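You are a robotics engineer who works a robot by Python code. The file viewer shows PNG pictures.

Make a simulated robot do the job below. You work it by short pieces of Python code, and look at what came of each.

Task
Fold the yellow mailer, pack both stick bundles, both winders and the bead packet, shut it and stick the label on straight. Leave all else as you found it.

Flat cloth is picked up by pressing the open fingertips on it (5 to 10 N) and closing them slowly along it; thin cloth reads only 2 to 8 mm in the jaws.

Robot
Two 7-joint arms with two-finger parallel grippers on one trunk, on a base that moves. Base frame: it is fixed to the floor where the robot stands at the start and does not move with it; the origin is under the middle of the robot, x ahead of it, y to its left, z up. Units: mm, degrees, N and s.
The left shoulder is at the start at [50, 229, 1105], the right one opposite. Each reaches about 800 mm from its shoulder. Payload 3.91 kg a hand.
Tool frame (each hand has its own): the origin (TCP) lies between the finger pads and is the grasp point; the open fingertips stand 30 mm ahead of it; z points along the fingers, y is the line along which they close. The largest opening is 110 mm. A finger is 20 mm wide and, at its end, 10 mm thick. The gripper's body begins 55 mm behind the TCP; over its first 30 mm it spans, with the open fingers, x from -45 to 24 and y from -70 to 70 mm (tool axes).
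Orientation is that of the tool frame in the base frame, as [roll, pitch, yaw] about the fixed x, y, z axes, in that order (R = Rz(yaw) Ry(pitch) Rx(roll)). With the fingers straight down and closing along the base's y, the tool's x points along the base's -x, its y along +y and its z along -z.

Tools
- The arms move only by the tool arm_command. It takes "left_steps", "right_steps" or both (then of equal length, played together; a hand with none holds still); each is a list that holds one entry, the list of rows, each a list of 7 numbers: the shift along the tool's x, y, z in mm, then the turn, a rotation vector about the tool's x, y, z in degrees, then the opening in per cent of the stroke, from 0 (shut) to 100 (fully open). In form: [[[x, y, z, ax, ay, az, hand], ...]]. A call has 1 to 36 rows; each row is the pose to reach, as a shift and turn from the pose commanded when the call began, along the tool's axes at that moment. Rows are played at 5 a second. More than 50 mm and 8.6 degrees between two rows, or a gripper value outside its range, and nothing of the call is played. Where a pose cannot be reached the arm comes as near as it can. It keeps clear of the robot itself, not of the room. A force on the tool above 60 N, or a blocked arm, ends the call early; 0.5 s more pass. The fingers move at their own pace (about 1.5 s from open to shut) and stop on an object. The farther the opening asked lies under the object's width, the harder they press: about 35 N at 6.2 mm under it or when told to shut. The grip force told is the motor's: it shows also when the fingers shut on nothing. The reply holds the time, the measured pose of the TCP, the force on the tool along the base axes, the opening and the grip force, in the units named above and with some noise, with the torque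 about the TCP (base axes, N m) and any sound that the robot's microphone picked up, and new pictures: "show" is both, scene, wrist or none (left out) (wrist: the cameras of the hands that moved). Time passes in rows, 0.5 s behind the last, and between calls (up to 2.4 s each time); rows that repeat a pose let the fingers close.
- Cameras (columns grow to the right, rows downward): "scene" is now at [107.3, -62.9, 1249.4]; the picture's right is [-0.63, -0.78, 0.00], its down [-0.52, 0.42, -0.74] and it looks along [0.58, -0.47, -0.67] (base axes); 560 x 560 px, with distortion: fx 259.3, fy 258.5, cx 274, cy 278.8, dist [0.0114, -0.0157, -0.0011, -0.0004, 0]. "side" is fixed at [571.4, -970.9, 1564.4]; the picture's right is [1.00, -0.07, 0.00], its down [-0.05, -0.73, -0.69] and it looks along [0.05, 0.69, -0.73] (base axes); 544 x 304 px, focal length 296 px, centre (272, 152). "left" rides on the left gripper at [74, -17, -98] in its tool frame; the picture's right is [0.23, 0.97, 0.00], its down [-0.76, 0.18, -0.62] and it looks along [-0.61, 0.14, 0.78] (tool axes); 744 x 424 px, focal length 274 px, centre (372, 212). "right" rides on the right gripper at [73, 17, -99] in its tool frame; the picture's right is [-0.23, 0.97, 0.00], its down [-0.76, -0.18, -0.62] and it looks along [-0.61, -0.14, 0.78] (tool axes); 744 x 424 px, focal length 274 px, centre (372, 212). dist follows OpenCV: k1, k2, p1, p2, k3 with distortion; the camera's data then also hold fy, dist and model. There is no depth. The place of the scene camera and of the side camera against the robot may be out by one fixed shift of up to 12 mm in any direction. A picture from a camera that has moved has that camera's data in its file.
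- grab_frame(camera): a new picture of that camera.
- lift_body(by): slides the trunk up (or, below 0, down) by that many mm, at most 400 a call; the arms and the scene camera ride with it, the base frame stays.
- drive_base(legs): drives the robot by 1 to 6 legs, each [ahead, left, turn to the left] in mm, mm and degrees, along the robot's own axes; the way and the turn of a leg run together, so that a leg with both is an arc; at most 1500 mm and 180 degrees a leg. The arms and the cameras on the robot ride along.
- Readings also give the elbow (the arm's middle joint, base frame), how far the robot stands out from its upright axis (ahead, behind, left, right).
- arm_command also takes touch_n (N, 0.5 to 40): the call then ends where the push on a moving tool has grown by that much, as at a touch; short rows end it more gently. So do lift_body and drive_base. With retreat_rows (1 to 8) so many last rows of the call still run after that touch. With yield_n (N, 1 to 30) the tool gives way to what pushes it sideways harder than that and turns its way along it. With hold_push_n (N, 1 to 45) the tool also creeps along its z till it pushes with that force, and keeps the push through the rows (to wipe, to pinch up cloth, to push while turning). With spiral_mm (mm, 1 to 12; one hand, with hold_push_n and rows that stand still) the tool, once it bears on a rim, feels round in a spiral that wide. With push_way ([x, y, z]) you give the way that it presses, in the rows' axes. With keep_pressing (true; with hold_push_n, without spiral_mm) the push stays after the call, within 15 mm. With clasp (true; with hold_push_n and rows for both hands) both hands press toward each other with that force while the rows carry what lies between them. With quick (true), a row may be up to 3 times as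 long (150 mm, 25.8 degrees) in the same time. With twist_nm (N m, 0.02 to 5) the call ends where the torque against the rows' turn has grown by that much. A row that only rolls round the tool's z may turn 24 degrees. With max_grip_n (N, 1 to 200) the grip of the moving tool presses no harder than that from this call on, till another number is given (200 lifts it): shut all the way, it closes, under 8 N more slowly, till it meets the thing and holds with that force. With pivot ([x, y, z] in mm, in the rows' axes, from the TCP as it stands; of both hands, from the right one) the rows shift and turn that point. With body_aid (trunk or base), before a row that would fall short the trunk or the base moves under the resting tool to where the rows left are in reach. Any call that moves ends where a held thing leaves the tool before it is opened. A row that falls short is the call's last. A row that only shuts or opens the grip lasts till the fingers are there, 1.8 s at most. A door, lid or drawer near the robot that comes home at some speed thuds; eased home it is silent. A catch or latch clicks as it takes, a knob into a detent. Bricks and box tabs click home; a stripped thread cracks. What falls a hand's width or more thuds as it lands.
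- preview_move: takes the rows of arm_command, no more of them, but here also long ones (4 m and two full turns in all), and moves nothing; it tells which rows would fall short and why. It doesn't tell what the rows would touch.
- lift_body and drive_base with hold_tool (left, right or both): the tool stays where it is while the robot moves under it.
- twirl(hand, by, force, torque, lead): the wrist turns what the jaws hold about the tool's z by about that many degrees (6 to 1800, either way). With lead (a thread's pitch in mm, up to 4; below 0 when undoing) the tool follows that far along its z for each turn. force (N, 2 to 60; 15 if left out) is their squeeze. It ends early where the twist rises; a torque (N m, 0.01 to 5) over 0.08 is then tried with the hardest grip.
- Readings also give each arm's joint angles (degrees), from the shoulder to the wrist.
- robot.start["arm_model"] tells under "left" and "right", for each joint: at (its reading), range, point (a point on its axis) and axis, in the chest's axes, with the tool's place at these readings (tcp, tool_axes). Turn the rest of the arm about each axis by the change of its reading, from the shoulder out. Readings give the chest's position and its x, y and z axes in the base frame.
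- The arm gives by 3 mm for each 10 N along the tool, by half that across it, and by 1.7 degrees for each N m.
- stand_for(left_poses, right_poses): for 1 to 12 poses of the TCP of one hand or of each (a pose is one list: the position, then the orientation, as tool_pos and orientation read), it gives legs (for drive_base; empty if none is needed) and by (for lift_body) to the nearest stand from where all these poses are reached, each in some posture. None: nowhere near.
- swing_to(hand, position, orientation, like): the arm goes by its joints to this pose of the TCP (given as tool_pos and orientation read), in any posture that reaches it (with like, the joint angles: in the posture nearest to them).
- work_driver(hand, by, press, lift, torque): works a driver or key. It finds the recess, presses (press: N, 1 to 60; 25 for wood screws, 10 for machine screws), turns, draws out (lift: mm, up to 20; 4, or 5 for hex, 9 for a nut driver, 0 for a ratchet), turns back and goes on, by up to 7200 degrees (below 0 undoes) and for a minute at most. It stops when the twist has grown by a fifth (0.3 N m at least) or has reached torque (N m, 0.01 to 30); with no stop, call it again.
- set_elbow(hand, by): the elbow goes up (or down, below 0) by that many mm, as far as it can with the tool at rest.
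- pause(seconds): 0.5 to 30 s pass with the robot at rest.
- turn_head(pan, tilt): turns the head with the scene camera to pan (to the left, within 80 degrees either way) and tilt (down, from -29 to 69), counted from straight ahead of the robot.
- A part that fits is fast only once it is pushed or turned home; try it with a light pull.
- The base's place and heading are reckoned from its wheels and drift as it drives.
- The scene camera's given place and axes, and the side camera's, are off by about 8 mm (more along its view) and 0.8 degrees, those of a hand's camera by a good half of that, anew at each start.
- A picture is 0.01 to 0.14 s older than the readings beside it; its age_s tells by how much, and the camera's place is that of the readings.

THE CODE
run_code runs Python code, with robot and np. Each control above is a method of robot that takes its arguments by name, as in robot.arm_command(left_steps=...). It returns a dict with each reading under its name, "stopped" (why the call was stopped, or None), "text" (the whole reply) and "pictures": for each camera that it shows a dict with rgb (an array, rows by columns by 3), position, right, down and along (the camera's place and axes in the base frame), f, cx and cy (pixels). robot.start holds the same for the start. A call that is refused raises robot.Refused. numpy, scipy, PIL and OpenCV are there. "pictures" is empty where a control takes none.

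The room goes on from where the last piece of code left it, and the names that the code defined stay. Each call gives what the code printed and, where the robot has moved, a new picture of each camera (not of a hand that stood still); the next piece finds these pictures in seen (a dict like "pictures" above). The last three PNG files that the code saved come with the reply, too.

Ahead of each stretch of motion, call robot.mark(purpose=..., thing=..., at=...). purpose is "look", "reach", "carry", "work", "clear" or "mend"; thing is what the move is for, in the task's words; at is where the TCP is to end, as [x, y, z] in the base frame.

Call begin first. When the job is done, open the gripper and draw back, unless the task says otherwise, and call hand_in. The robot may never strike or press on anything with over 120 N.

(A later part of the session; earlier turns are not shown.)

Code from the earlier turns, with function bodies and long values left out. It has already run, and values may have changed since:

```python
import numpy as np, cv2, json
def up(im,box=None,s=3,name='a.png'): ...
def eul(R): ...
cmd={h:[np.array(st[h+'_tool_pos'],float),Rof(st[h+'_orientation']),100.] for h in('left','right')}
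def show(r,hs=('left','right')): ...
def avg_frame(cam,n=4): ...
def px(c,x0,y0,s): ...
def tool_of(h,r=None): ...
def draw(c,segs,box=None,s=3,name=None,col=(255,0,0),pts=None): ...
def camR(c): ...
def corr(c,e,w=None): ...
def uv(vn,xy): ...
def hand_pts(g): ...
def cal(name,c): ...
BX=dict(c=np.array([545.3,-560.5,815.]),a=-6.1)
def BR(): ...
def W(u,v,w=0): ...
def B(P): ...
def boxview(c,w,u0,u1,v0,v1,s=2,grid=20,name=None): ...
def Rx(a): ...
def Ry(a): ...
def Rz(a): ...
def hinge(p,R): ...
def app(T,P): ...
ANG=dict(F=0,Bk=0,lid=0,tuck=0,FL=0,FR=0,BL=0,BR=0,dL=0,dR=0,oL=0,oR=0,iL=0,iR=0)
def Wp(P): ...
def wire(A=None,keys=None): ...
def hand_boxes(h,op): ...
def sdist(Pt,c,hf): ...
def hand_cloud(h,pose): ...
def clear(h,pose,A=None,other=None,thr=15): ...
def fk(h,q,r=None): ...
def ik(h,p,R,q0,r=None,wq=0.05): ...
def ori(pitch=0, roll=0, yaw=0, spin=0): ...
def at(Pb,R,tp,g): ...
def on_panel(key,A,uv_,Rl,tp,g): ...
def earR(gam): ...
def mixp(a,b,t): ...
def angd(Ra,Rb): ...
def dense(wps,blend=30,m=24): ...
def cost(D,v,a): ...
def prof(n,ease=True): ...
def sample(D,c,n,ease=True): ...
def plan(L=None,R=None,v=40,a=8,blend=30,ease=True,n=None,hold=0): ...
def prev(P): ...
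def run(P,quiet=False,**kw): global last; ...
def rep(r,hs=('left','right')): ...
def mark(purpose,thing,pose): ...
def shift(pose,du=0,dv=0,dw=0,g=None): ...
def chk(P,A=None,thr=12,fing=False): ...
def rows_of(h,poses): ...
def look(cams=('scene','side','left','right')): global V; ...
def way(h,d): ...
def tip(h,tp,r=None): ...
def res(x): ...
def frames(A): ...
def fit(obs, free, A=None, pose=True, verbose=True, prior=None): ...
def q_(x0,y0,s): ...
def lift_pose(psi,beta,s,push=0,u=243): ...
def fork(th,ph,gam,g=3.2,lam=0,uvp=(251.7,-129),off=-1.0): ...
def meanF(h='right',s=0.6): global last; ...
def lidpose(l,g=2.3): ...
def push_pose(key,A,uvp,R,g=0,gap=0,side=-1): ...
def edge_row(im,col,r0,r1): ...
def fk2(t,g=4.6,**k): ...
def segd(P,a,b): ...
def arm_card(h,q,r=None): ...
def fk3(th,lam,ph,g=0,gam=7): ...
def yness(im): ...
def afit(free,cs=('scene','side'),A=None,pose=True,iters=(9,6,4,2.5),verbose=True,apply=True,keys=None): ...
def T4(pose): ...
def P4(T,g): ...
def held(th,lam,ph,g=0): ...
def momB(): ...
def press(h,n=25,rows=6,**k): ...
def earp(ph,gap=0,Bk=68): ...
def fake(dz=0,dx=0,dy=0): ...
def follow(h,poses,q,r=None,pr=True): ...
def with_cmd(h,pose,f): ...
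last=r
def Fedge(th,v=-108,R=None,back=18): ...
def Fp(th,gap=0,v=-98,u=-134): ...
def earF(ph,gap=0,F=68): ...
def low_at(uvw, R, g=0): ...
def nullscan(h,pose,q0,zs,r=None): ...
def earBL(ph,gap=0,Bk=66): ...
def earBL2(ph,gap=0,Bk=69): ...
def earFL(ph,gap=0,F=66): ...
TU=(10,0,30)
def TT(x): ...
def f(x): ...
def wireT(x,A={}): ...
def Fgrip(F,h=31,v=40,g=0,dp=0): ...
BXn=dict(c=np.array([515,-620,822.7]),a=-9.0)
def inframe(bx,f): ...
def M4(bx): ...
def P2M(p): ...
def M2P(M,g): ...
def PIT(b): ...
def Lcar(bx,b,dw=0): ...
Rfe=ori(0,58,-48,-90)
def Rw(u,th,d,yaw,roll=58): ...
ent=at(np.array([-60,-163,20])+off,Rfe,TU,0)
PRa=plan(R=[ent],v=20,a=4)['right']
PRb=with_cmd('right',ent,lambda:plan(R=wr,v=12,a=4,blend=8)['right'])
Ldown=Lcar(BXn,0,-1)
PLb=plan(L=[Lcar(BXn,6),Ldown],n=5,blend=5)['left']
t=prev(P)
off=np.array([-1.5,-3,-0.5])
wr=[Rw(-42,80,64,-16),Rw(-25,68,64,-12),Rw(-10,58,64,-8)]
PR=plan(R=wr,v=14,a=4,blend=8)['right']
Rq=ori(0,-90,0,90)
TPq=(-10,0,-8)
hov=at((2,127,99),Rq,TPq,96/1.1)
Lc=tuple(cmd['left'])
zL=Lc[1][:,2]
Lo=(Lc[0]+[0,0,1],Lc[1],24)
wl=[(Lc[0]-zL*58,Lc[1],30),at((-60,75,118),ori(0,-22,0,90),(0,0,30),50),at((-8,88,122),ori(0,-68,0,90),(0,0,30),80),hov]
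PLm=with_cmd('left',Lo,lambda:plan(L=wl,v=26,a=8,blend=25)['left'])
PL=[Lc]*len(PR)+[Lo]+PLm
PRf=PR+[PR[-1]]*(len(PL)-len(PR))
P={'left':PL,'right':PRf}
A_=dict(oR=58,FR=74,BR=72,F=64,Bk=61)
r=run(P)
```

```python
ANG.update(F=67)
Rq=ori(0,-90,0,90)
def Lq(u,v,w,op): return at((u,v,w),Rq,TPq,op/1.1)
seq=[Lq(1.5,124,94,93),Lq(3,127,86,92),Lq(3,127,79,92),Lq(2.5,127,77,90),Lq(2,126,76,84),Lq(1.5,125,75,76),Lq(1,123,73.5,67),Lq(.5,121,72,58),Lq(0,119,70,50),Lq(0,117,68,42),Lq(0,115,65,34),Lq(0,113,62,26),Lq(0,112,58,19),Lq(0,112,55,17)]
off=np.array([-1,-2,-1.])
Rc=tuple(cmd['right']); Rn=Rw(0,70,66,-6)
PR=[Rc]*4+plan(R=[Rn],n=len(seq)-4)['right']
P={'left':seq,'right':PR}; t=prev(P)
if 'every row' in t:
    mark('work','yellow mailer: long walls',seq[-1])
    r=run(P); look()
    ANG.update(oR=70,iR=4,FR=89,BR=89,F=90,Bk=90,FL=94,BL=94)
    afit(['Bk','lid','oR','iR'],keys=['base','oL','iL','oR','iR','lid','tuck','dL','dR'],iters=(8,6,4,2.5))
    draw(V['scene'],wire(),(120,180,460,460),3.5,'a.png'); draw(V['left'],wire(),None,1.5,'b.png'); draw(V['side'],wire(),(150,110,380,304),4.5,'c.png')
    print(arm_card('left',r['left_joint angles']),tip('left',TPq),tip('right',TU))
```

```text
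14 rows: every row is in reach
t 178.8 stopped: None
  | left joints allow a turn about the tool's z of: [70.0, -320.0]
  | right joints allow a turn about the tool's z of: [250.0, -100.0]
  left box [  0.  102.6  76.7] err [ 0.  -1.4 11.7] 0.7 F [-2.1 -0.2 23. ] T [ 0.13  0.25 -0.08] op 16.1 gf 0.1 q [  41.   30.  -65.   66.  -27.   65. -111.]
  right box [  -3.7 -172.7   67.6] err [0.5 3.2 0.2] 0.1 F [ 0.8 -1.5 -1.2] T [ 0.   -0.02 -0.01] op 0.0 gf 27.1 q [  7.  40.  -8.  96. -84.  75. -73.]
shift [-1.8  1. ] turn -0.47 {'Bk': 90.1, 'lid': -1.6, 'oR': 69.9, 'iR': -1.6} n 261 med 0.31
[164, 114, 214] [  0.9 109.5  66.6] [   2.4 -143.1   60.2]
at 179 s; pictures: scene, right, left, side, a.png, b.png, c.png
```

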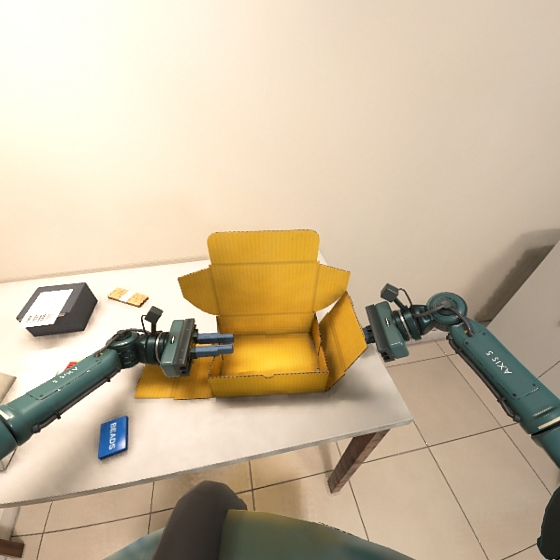

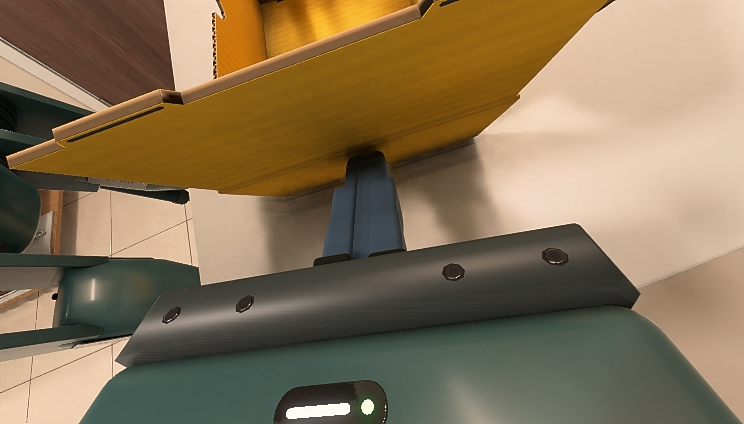

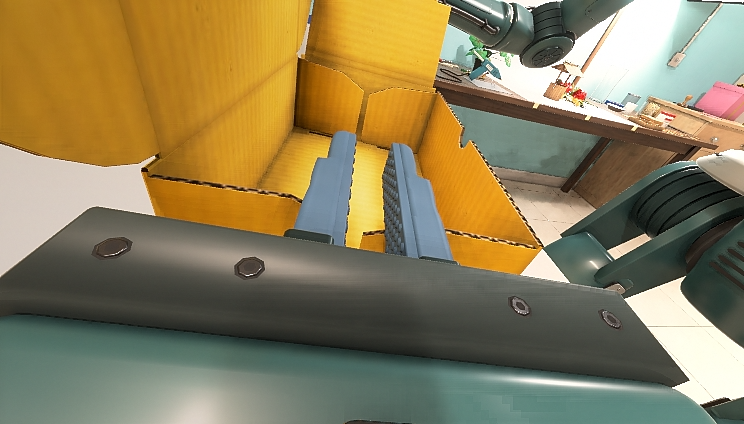

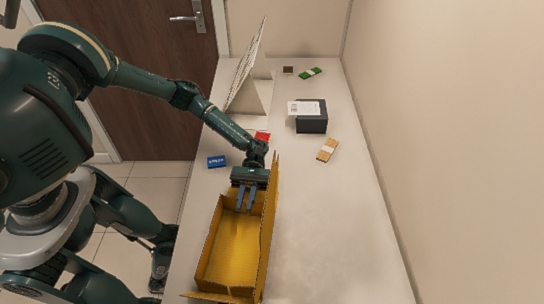

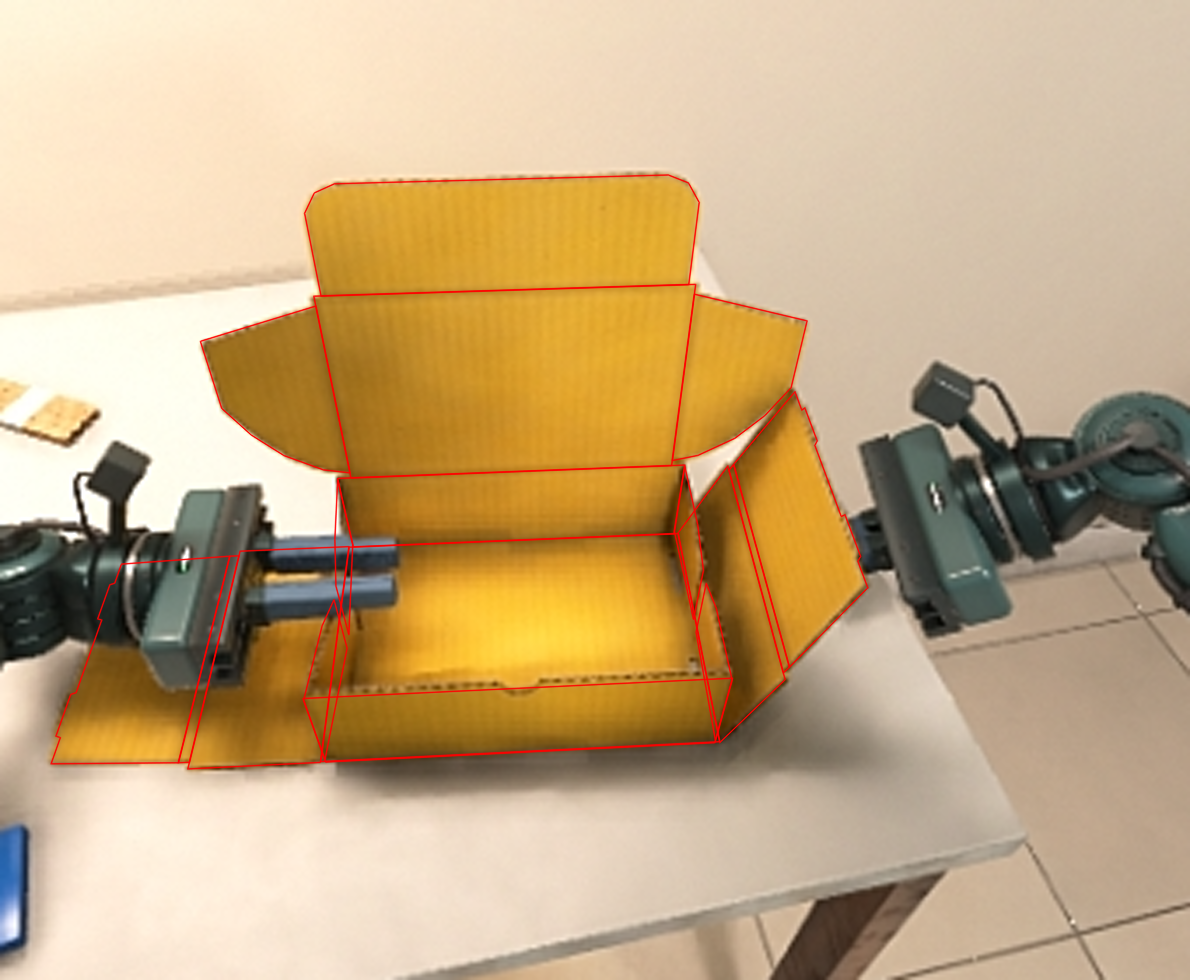

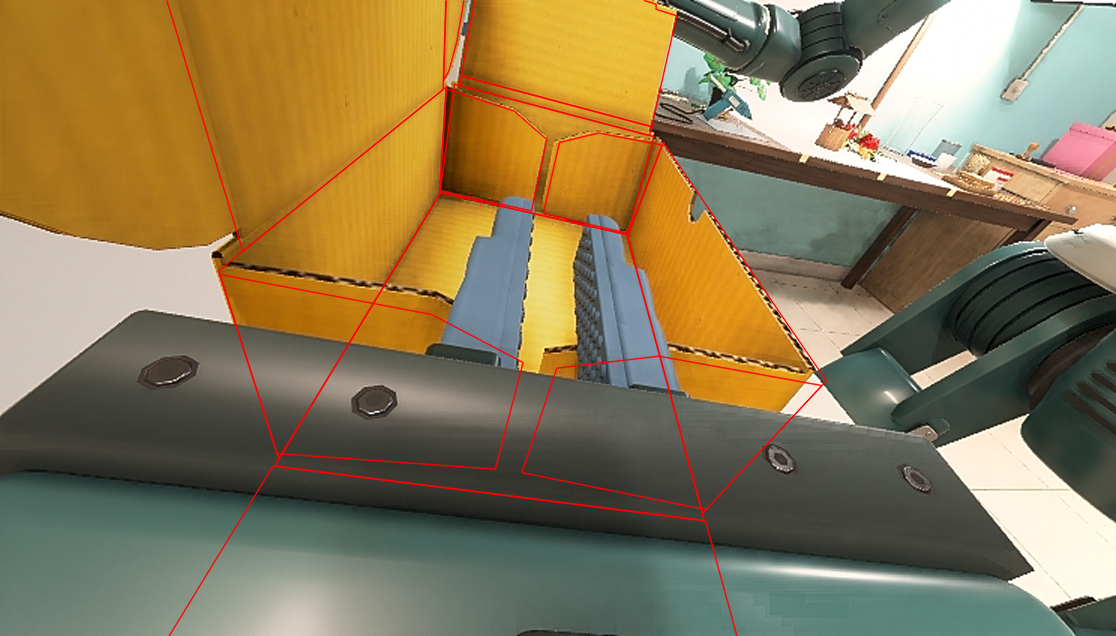

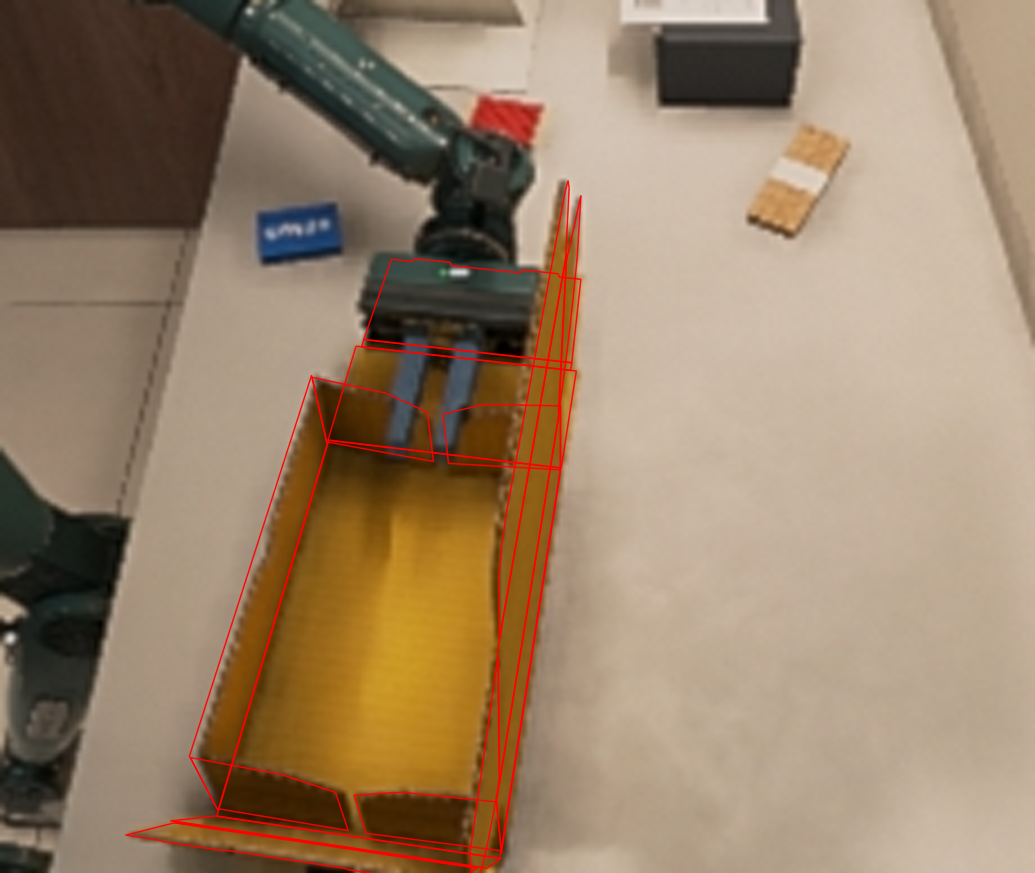

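```python
ANG.update(FL=98,BL=96,F=91)
def finger_pts(op,sgn):
    return np.array([(x,sgn*(op/2+y),z) for x in(-10,10) for y,z in((0,30),(10,30),(16,4),(0,4))])
def roll_pose(side,th,ka,s,rho,spin,op,u=-12,yaw=0,gap=0):
    # side -1: right wall (hand R), +1: left wall
    k='R' if side<0 else 'L'; T=frames({**ANG,'o'+k:th,'i'+k:ka})
    if s>=0: Tk=T['i'+k]; Pp=app(Tk,(u,side*(201+s),-3-gap))[0]
    else: Tk=T['o'+k]; Pp=app(Tk,(u,side*(194.7+s),-3-gap))[0]
    n=-Tk[:3,2]; Rw_=ori(0,-side*rho,yaw,spin); Rb=BR().T@Rw_
    pts=np.r_[finger_pts(op,1),finger_pts(op,-1)] if op<1 else finger_pts(op,-side)
    q=pts@Rb.T; d=q@n; wgt=np.exp(-(d-d.min())/1.0); wgt/=wgt.sum()
    sp=wgt@q; sp=sp+n*(d.min()-sp@n); sp[0]=(Rb@[0,0,30])[0]
    return (W(*(Pp-sp)),Rw_,op/1.1)
def tips_(p,side=-1):
    op=p[2]*1.1
    return [B(p[0]+p[1]@[0,sg*op/2,30])[1:].round(1) for sg in(-side,side)]
seqR=[(70,0,-4,55,-80,0,-4),(69,8,18,50,-58,0,-10),(73,18,32,42,-32,8,-14),(82,32,38,34,-10,30,-14),(88,52,41,28,0,52,-13),(90,75,44,24,0,61,-12),(90,95,46,20,0,60.5,-12),(90,115,48,14,0,57.5,-12),(90,135,50,7,0,47,-12),(90,152,51,2,0,36,-12),(90,165,52,0,0,26.5,-12)]
wr=[roll_pose(-1,*a[:6],u=a[6]) for a in seqR]
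for a,p in zip(seqR,wr): print(a[:3],tips_(p),clear('right',p,dict(oR=a[0],iR=a[1]),tuple(cmd['left']),14))
P=plan(R=wr,v=14,a=8,blend=5); prev(P)
follow('right',wr,np.array(last['right_joint angles']));
```

```text
(70, 0, -4) [array([-152.5,   58.2]), array([-152.5,   58.2])] ['f-1/oR 5', 'f+1/oR 3', 'f+1/sR 5']
(69, 8, 18) [array([-163.2,   84. ]), array([-163.2,   84. ])] ['f+1/iR 4']
(73, 18, 32) [array([-154. ,  102.4]), array([-159. ,   97.9])] ['f+1/iR 3']
(82, 32, 38) [array([-124.5,  112.1]), array([-149. ,   95.5])] ['f+1/iR 3']
(88, 52, 41) [array([-96.6, 107.1]), array([-142.5,   82.7])] ['f+1/iR 3']
(90, 75, 44) [array([-74.1,  95.5]), array([-129.8,   70.7])] ['f+1/iR 3']
(90, 95, 46) [array([-67.4,  79.9]), array([-124.3,   59.3])] ['f+1/iR 3']
(90, 115, 48) [array([-67.9,  62.5]), array([-123.7,   48.6])] ['f+1/iR 3']
(90, 135, 50) [array([-74.7,  45.9]), array([-121.4,   40.2])] ['f-1/oR 4', 'f+1/iR 4']
(90, 152, 51) [array([-85.3,  34.6]), array([-121.3,   33.3])] ['f-1/oR 3', 'g-1/oR 4', 'g-1/sR 5', 'f+1/iR 3']
(90, 165, 52) [array([-95.4,  28. ]), array([-121.9,   28. ])] ['f-1/oR 4', 'g-1/oR 4', 'g-1/sR 4', 'f+1/iR 3']
21 rows: every row is in reach
[  -4. -177.   75.] [ 11.  42. -10.  95. -84.  80. -84.] 0.0 elbow [ 140. -947.  982.] 
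[ -10. -186.  103.] [ 12.  45.  -9. 101. -86.  83. -99.] 0.0 elbow [ 139. -962.  996.] 
[ -14. -177.  122.] [  16.   47.  -13.  107.  -92.   85. -115.] 0.0 elbow [ 153. -970. 1008.] 
[ -14. -154.  129.] [  24.   46.  -21.  110.  -99.   89. -128.] 0.0 elbow [ 180. -966. 1013.] 
[ -13. -134.  121.] [  28.   43.  -27.  111. -106.   91. -133.] 0.0 elbow [ 202. -956. 1012.] 
[ -12. -114.  111.] [  31.   40.  -32.  110. -111.   94. -130.] 0.0 elbow [ 219. -942. 1007.] 
[ -12. -106.   98.] [  33.   38.  -36.  109. -115.   95. -128.] 0.0 elbow [ 229. -933. 1005.] 
[ -12. -103.   85.] [  35.   36.  -40.  108. -120.   98. -126.] 0.0 elbow [ 240. -925. 1004.] 
[ -12. -102.   73.] [  37.   34.  -45.  106. -125.  102. -124.] 0.0 elbow [ 253. -914. 1005.] 
[ -12. -104.   64.] [  39.   33.  -48.  105. -128.  104. -123.] 0.0 elbow [ 260. -909. 1005.] 
[ -12. -109.   58.] [  39.   33.  -49.  104. -129.  105. -123.] 0.0 elbow [ 260. -909. 1006.]
at 179 s; pictures: scene, side
```

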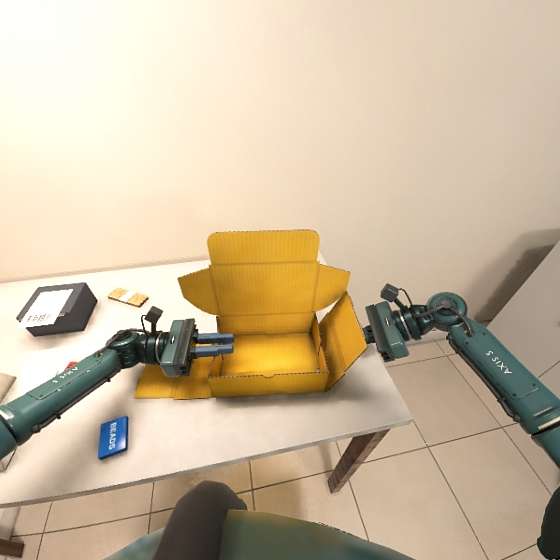

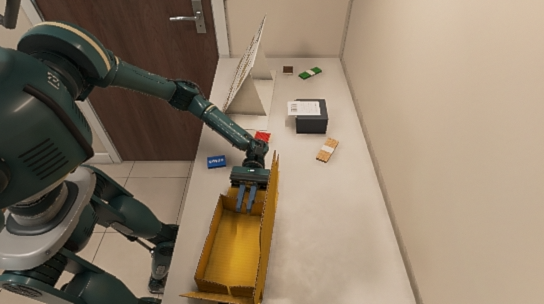

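```python
seqR=[(70,0,-4,55,-80,0,-4),(70,8,18,50,-58,0,-10),(74,18,32,42,-32,12,-14),(82,32,38,34,-10,40,-14),(88,52,41,28,0,65,-13),(90,75,44,24,0,72,-12),(90,95,46,20,0,64,-12),(90,115,48,14,0,59,-12)]
wr=[shift(roll_pose(-1,*a[:6],u=a[6]),0,-1.5,0) for a in seqR]
for a,p in zip(seqR,wr): print(a[:3],tips_(p),clear('right',p,dict(oR=a[0],iR=a[1]),tuple(cmd['left']),14))
P=plan(R=wr,v=13,a=7,blend=5); t=prev(P)
if 'every row' in t:
    mark('work','yellow mailer: right inner wall',wr[-1])
    r=run(P); look()
    ANG.update(oR=88,iR=115)
    afit(['Bk','lid'],keys=['base','oL','iL','lid','tuck','dL','dR'],iters=(6,4,2.5))
    draw(V['scene'],wire(),(120,180,460,460),3.5,'a.png'); draw(V['left'],wire(),(200,0,540,260),3,'b.png'); draw(V['right'],wire(),None,1.5,'c.png')
    print(tips_((*tool_of('right'),r['right_opening']/1.1)))
```

```text
(70, 0, -4) [array([-154. ,   58.2]), array([-154. ,   58.2])] ['f+1/oR 5']
(70, 8, 18) [array([-163. ,   84.7]), array([-163. ,   84.7])] ['f+1/iR 5']
(74, 18, 32) [array([-153.5,  102.9]), array([-161.1,   96.1])] ['f+1/iR 5']
(82, 32, 38) [array([-126. ,  112.1]), array([-158.7,   90. ])] ['f+1/iR 4']
(88, 52, 41) [array([-98.1, 107.1]), array([-155.5,   76.5])] ['f+1/iR 4']
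(90, 75, 44) [array([-75.6,  95.5]), array([-141.4,   66.3])] ['f+1/iR 4']
(90, 95, 46) [array([-68.9,  79.9]), array([-129. ,   58.1])] ['f+1/iR 3']
(90, 115, 48) [array([-69.4,  62.5]), array([-126.7,   48.3])] ['f+1/iR 3']
20 rows: every row is in reach
t 183.5 stopped: None
  | right joints allow a turn about the tool's z of: [310.0, -50.0]
  left box [  0.6 101.7  76.8] err [-0.3 -1.4 11.8] 0.6 F [-1.8 -1.8 22.8] T [0.21 0.37 0.04] op 16.5 gf 0.1 
  right box [ -10.7 -100.3   87.3] err [1.3 5.  2.8] 0.5 F [0.2 2.1 3.2] T [ 0.11 -0.01 -0.02] op 59.8 gf 1.1 q [  36.   36.  -40.  108. -120.   98. -126.]
shift [-0.6  0.6] turn -0.21 {'Bk': 89.7, 'lid': -0.9} n 174 med 0.33
[array([-64.7,  65.5]), array([-122.7,   50.9])]
at 183 s; pictures: scene, right, left, side, a.png, b.png, c.png
```

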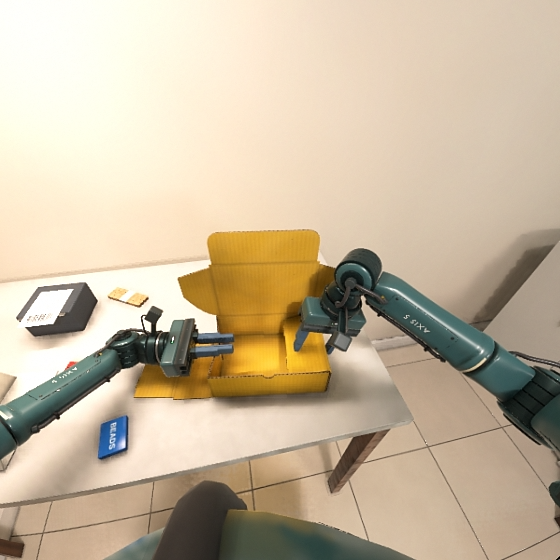

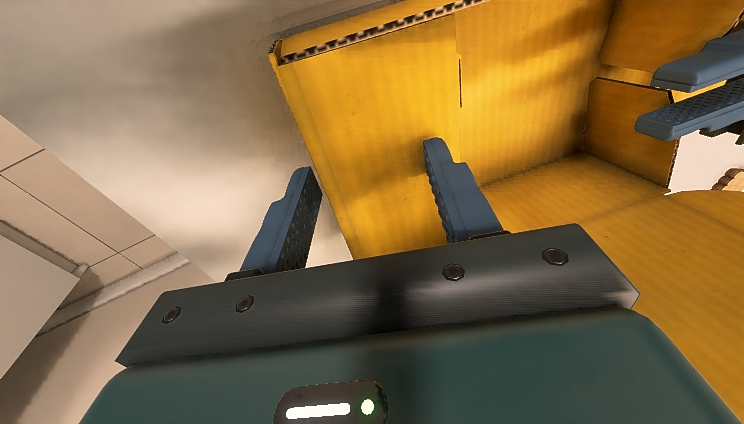

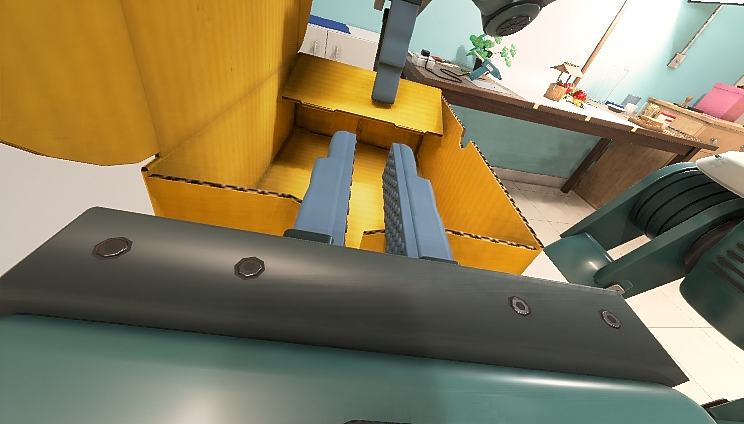

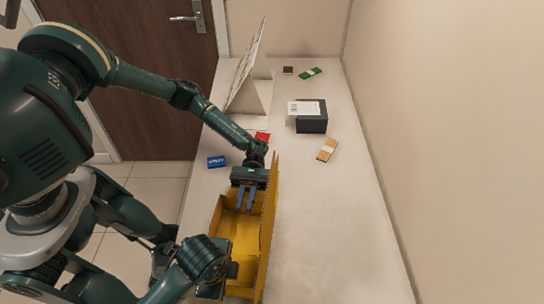

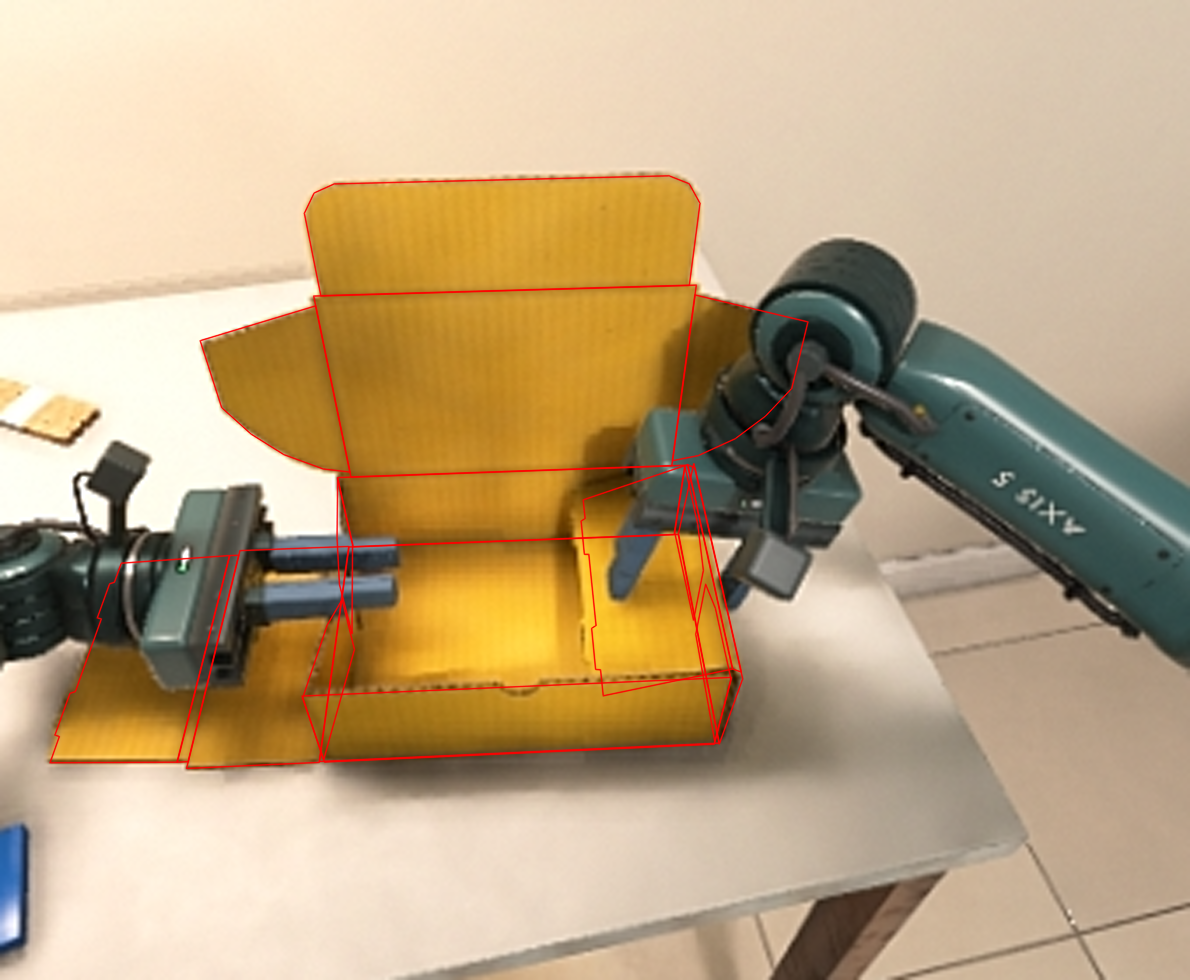

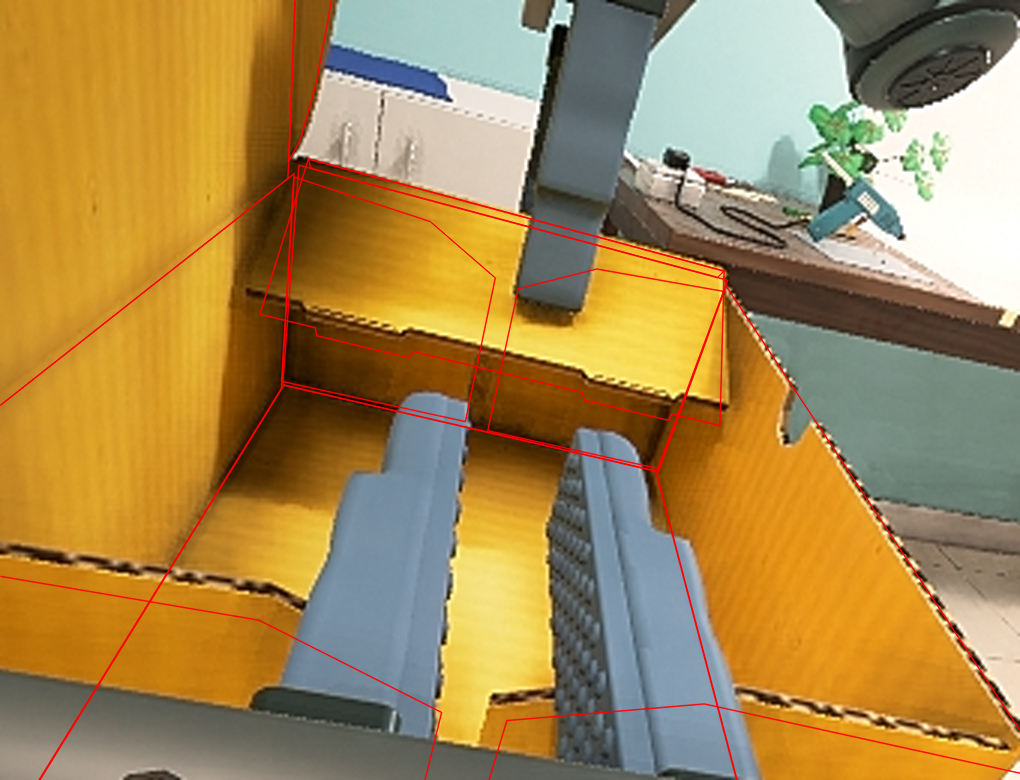

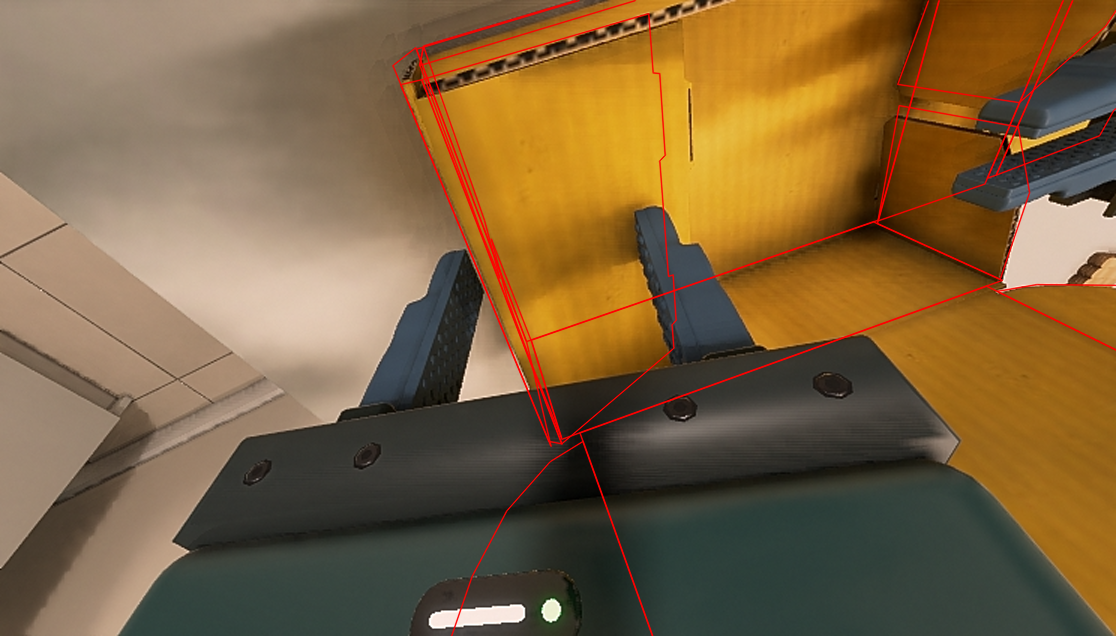

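```python
seqR=[(90,133,51,8,0,50,-12),(90,150,52,3,0,38,-12),(90,163,52,0,0,28,-12),(90,173,52,0,0,19,-12)]
wr=[shift(roll_pose(-1,*a[:6],u=a[6]),-1,-3.5,-1.5) for a in seqR]
fin=shift(at((-12,-114.85,25),ori(0,0,0,0),(0,0,30),9/1.1),-1,-3.5,-1.5)
for a,p in zip(seqR,wr): print(a[:3],tips_(p))
P=plan(R=wr,v=8,a=4,blend=3); P['right']+=[mixp(wr[-1],fin,.5),fin,fin]; t=prev(P); print([round(p[2]) for p in P['right']])
if 'every row' in t:
    mark('work','yellow mailer: right inner wall',fin)
    r=run(P); look(); print(r['text'])
    ANG.update(oR=90,iR=180)
    afit(['Bk','lid'],keys=['base','oL','iL','lid','tuck','dL','dR'],iters=(6,4,2.5))
    draw(V['scene'],wire(),(120,180,460,460),3.5,'a.png'); up(V['left']['rgb'],(240,20,500,220),4,'b.png'); up(V['right']['rgb'],(200,0,600,260),3,'c.png')
    print(tips_((*tool_of('right'),r['right_opening']/1.1)))
```

```text
(90, 133, 51) [array([-76.4,  45.1]), array([-125.9,   38.2])]
(90, 150, 52) [array([-86.8,  33.3]), array([-124.8,   31.3])]
(90, 163, 52) [array([-97.2,  27.3]), array([-125.2,   27.3])]
(90, 173, 52) [array([-105.8,   23.3]), array([-124.8,   23.3])]
10 rows: every row is in reach
[52, 49, 44, 36, 27, 20, 17, 13, 8, 8]
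t 186.5 stopped: None
  | right joints allow a turn about the tool's z of: [300.0, -60.0]
  left box [  0.9 101.3  76.8] err [-0.2 -1.2 11.8] 0.6 F [-1.4 -0.4 23.2] T [ 0.17  0.34 -0.03] op 16.0 gf 0.0 
  right box [ -13.8 -115.4   53.6] err [-0.8  2.9  0.1] 0.2 F [-1.5 -0.4 -0.9] T [-0.03 -0.06 -0.02] op 8.9 gf 14.1 q [  40.   35.  -51.  105. -128.  103. -122.]
time: 186.5
left_tool_pos: [533.5, -508.0, 899.5]
left_orientation: [20.5, -89.4, 58.2]
left_wrist_force: [-1.5, -0.1, 23.2]
left_ft_torque: [0.24, 0.3, -0.03]
left_opening: 16.0
left_gripper_force: 0.0
left_joint angles: [40.8, 30.3, -64.8, 66.6, -27.3, 64.5, -110.8]
left_elbow: [342.0, -159.1, 1001.6]
right_tool_pos: [473.6, -716.8, 876.3]
right_orientation: [180.0, -0.1, 168.1]
right_wrist_force: [-1.6, -0.1, -0.9]
right_ft_torque: [-0.04, -0.05, -0.02]
right_opening: 8.9
right_gripper_force: 14.1
right_joint angles: [39.7, 34.8, -51.3, 104.7, -127.5, 102.6, -122.0]
right_elbow: [259.3, -918.8, 1013.5]
right joints allow a turn about the tool's z of: [300.0, -60.0]
trunk travel left (down, up): [-428.0, 75.0]
robot x, y, heading: [75.0, -506.5, -5.5]
stands out: [527.0, 295.0, 442.0, 465.0]
chest position: [68.1, -505.5, 1206.9]
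chest axes: [[0.9955, -0.0952, 0.0021], [0.0952, 0.9955, 0.0002], [-0.0021, 0.0, 1.0]]
head pan, tilt: [-9.9, 42.0]
shift [ 0.6 -0.3] turn 0.17 {'Bk': 89.6, 'lid': -0.7} n 172 med 0.32
[array([-110.6,   23.6]), array([-119.5,   23.6])]
at 186 s; pictures: scene, right, side, a.png, b.png, c.png
```

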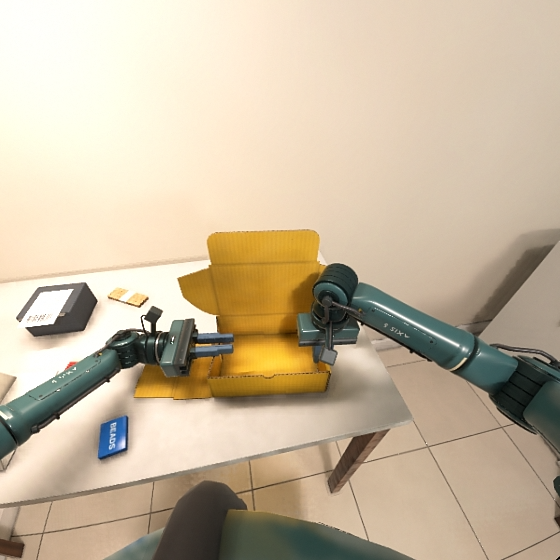

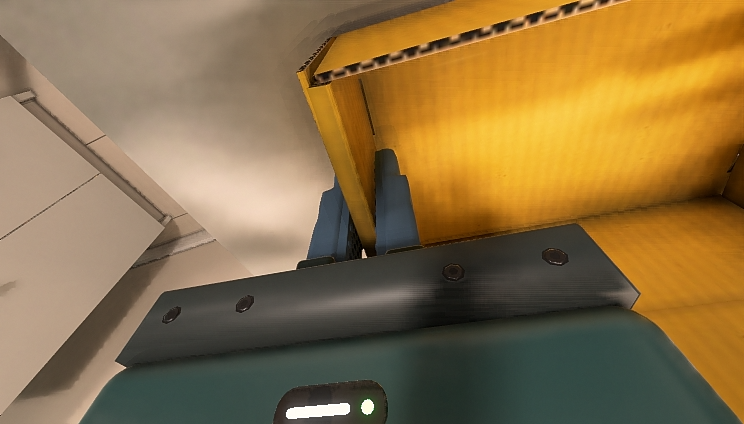

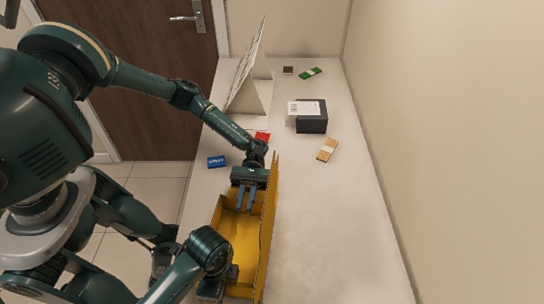

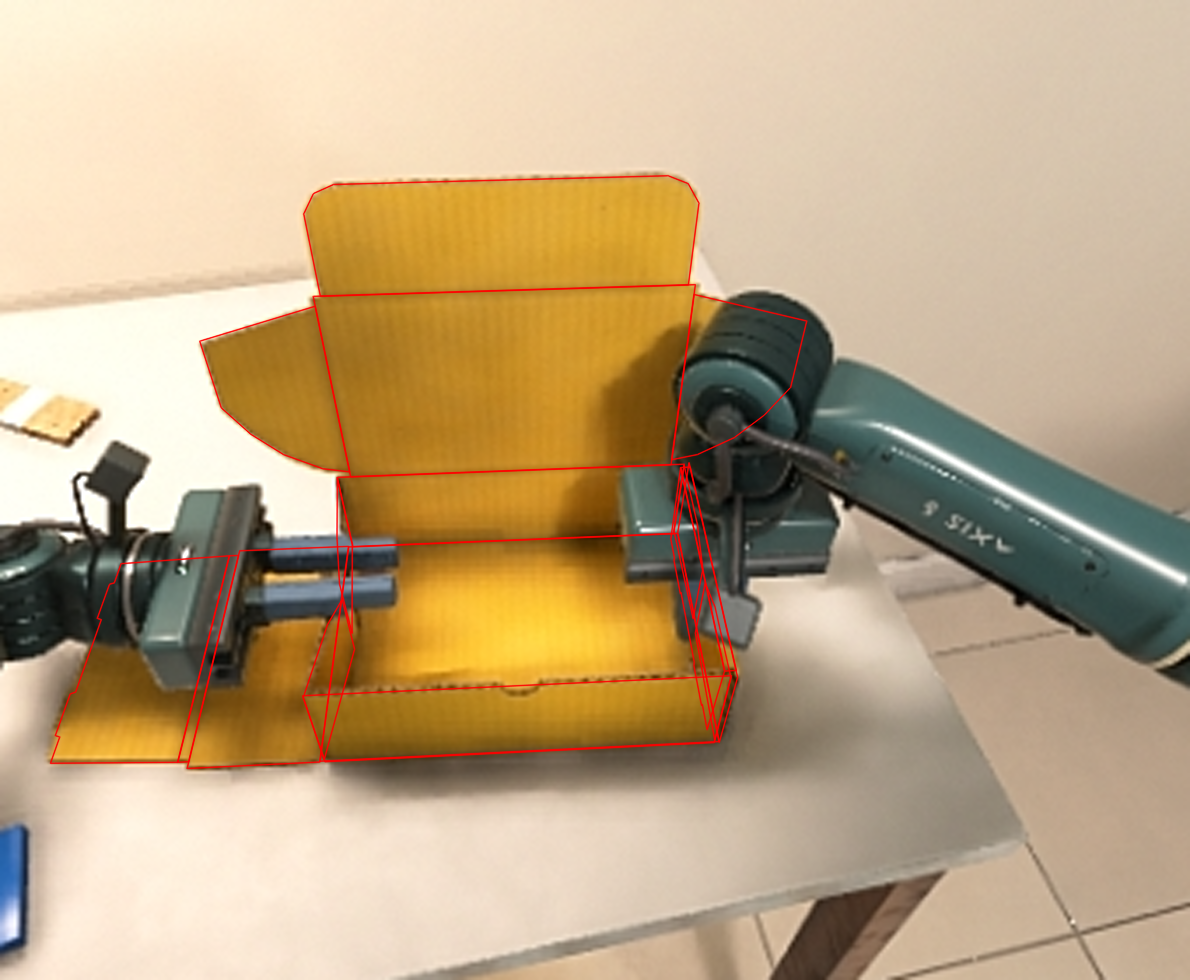

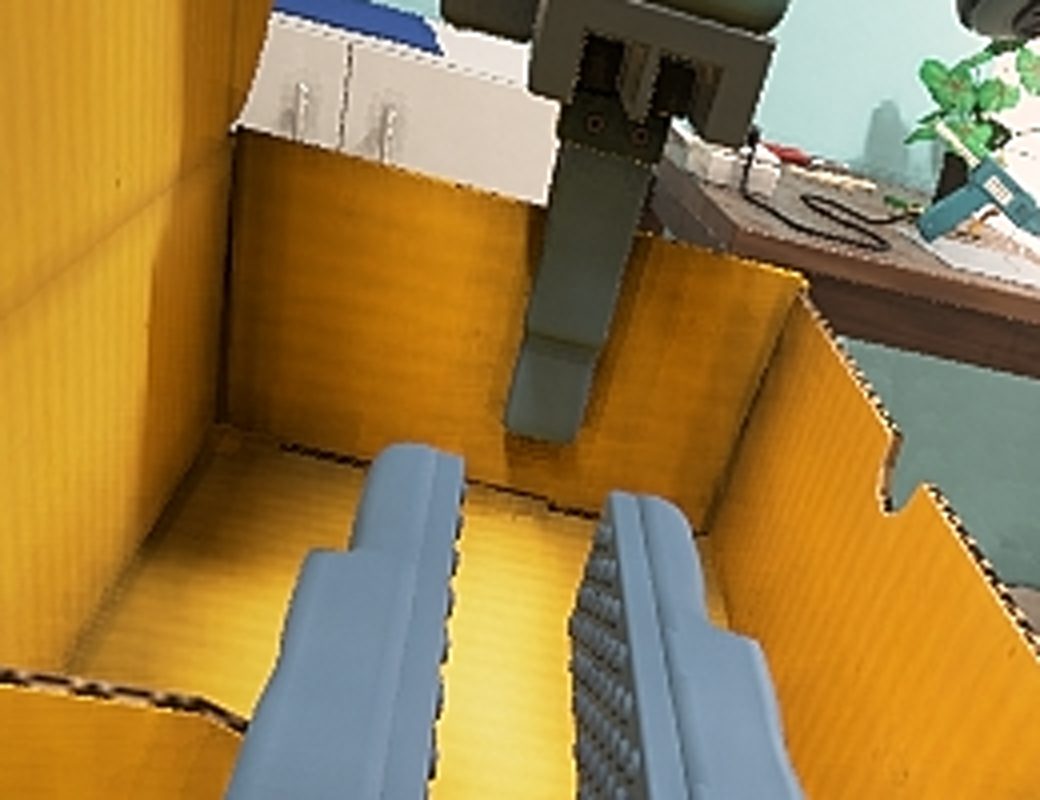

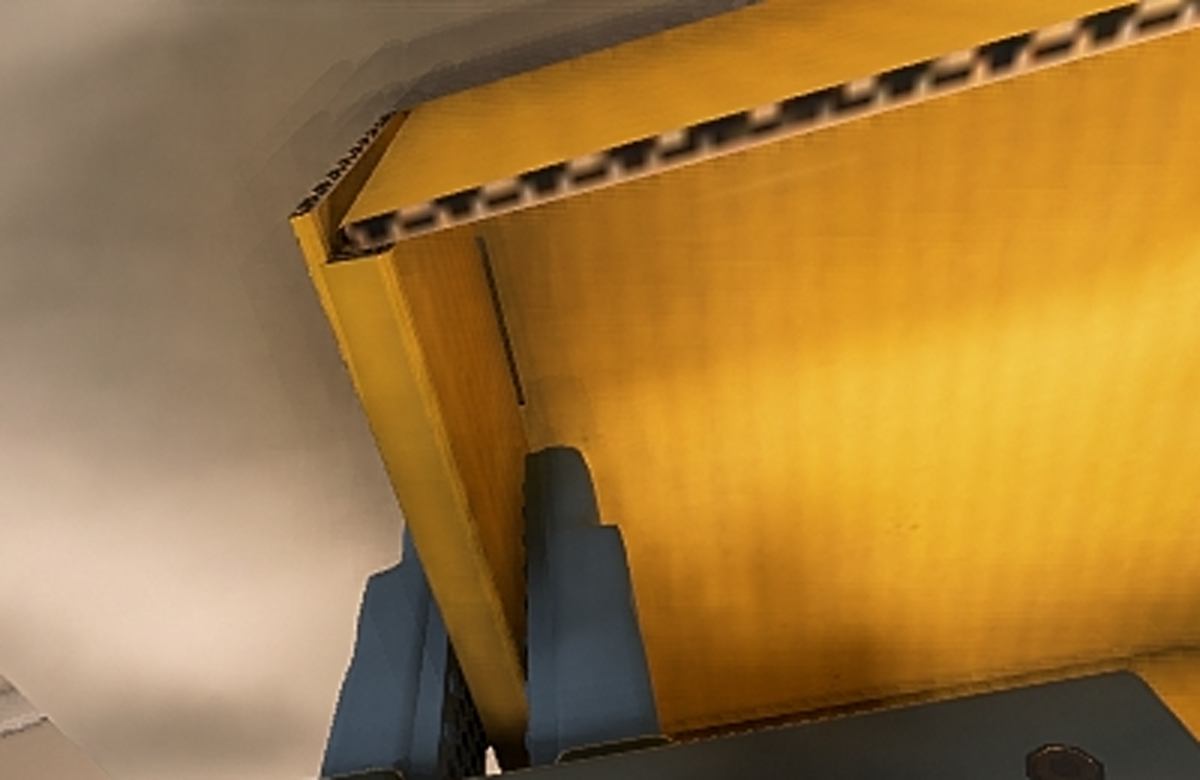

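```python
dn=shift(tuple(cmd['right']),0,0,-14)
P=plan(R=[dn],v=3.5,a=4,ease=False)
mark('work','yellow mailer: right inner wall',dn)
r=run(P); look(); print(r['text'])
up(V['left']['rgb'],(240,20,500,220),4,'b.png'); up(V['right']['rgb'],(250,0,470,220),5,'c.png')
print(tips_((*tool_of('right'),r['right_opening']/1.1)))
```

```text
t 188.1 stopped: None
  | right joints allow a turn about the tool's z of: [310.0, -60.0]
  left box [  0.6 101.6  76.8] err [-0.1 -1.2 11.8] 0.6 F [-2.8 -0.9 24. ] T [0.16 0.34 0.01] op 16.0 gf 0.2 
  right box [ -12.6 -113.8   40.9] err [1.3 4.2 1.4] 0.2 F [-0.6  1.3  0.8] T [ 0.06 -0.02  0.  ] op 13.2 gf 0.9 q [  39.   35.  -52.  103. -129.  101. -122.]
time: 188.1
left_tool_pos: [533.6, -508.0, 899.5]
left_orientation: [16.3, -89.4, 62.4]
left_wrist_force: [-2.9, -0.3, 24.0]
left_ft_torque: [0.23, 0.3, 0.01]
left_opening: 16.0
left_gripper_force: 0.2
left_joint angles: [40.8, 30.3, -64.8, 66.7, -27.3, 64.5, -110.8]
left_elbow: [342.0, -159.1, 1001.6]
right_tool_pos: [476.0, -716.0, 863.6]
right_orientation: [180.0, 0.0, 168.1]
right_wrist_force: [-0.3, 1.4, 0.8]
right_ft_torque: [0.05, -0.03, 0.0]
right_opening: 13.2
right_gripper_force: 0.9
right_joint angles: [39.0, 34.6, -52.3, 103.4, -128.6, 100.6, -122.5]
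right_elbow: [258.9, -917.5, 1009.1]
right joints allow a turn about the tool's z of: [310.0, -60.0]
trunk travel left (down, up): [-428.0, 75.0]
robot x, y, heading: [75.1, -506.4, -5.4]
stands out: [527.0, 295.0, 442.0, 464.0]
chest position: [68.4, -505.4, 1206.8]
chest axes: [[0.9955, -0.0949, 0.0018], [0.0949, 0.9955, 0.0001], [-0.0018, 0.0001, 1.0]]
head pan, tilt: [-9.9, 42.0]
[array([-107.2,   10.9]), array([-120.4,   10.9])]
at 188 s; pictures: scene, right, left, side, b.png, c.png
```

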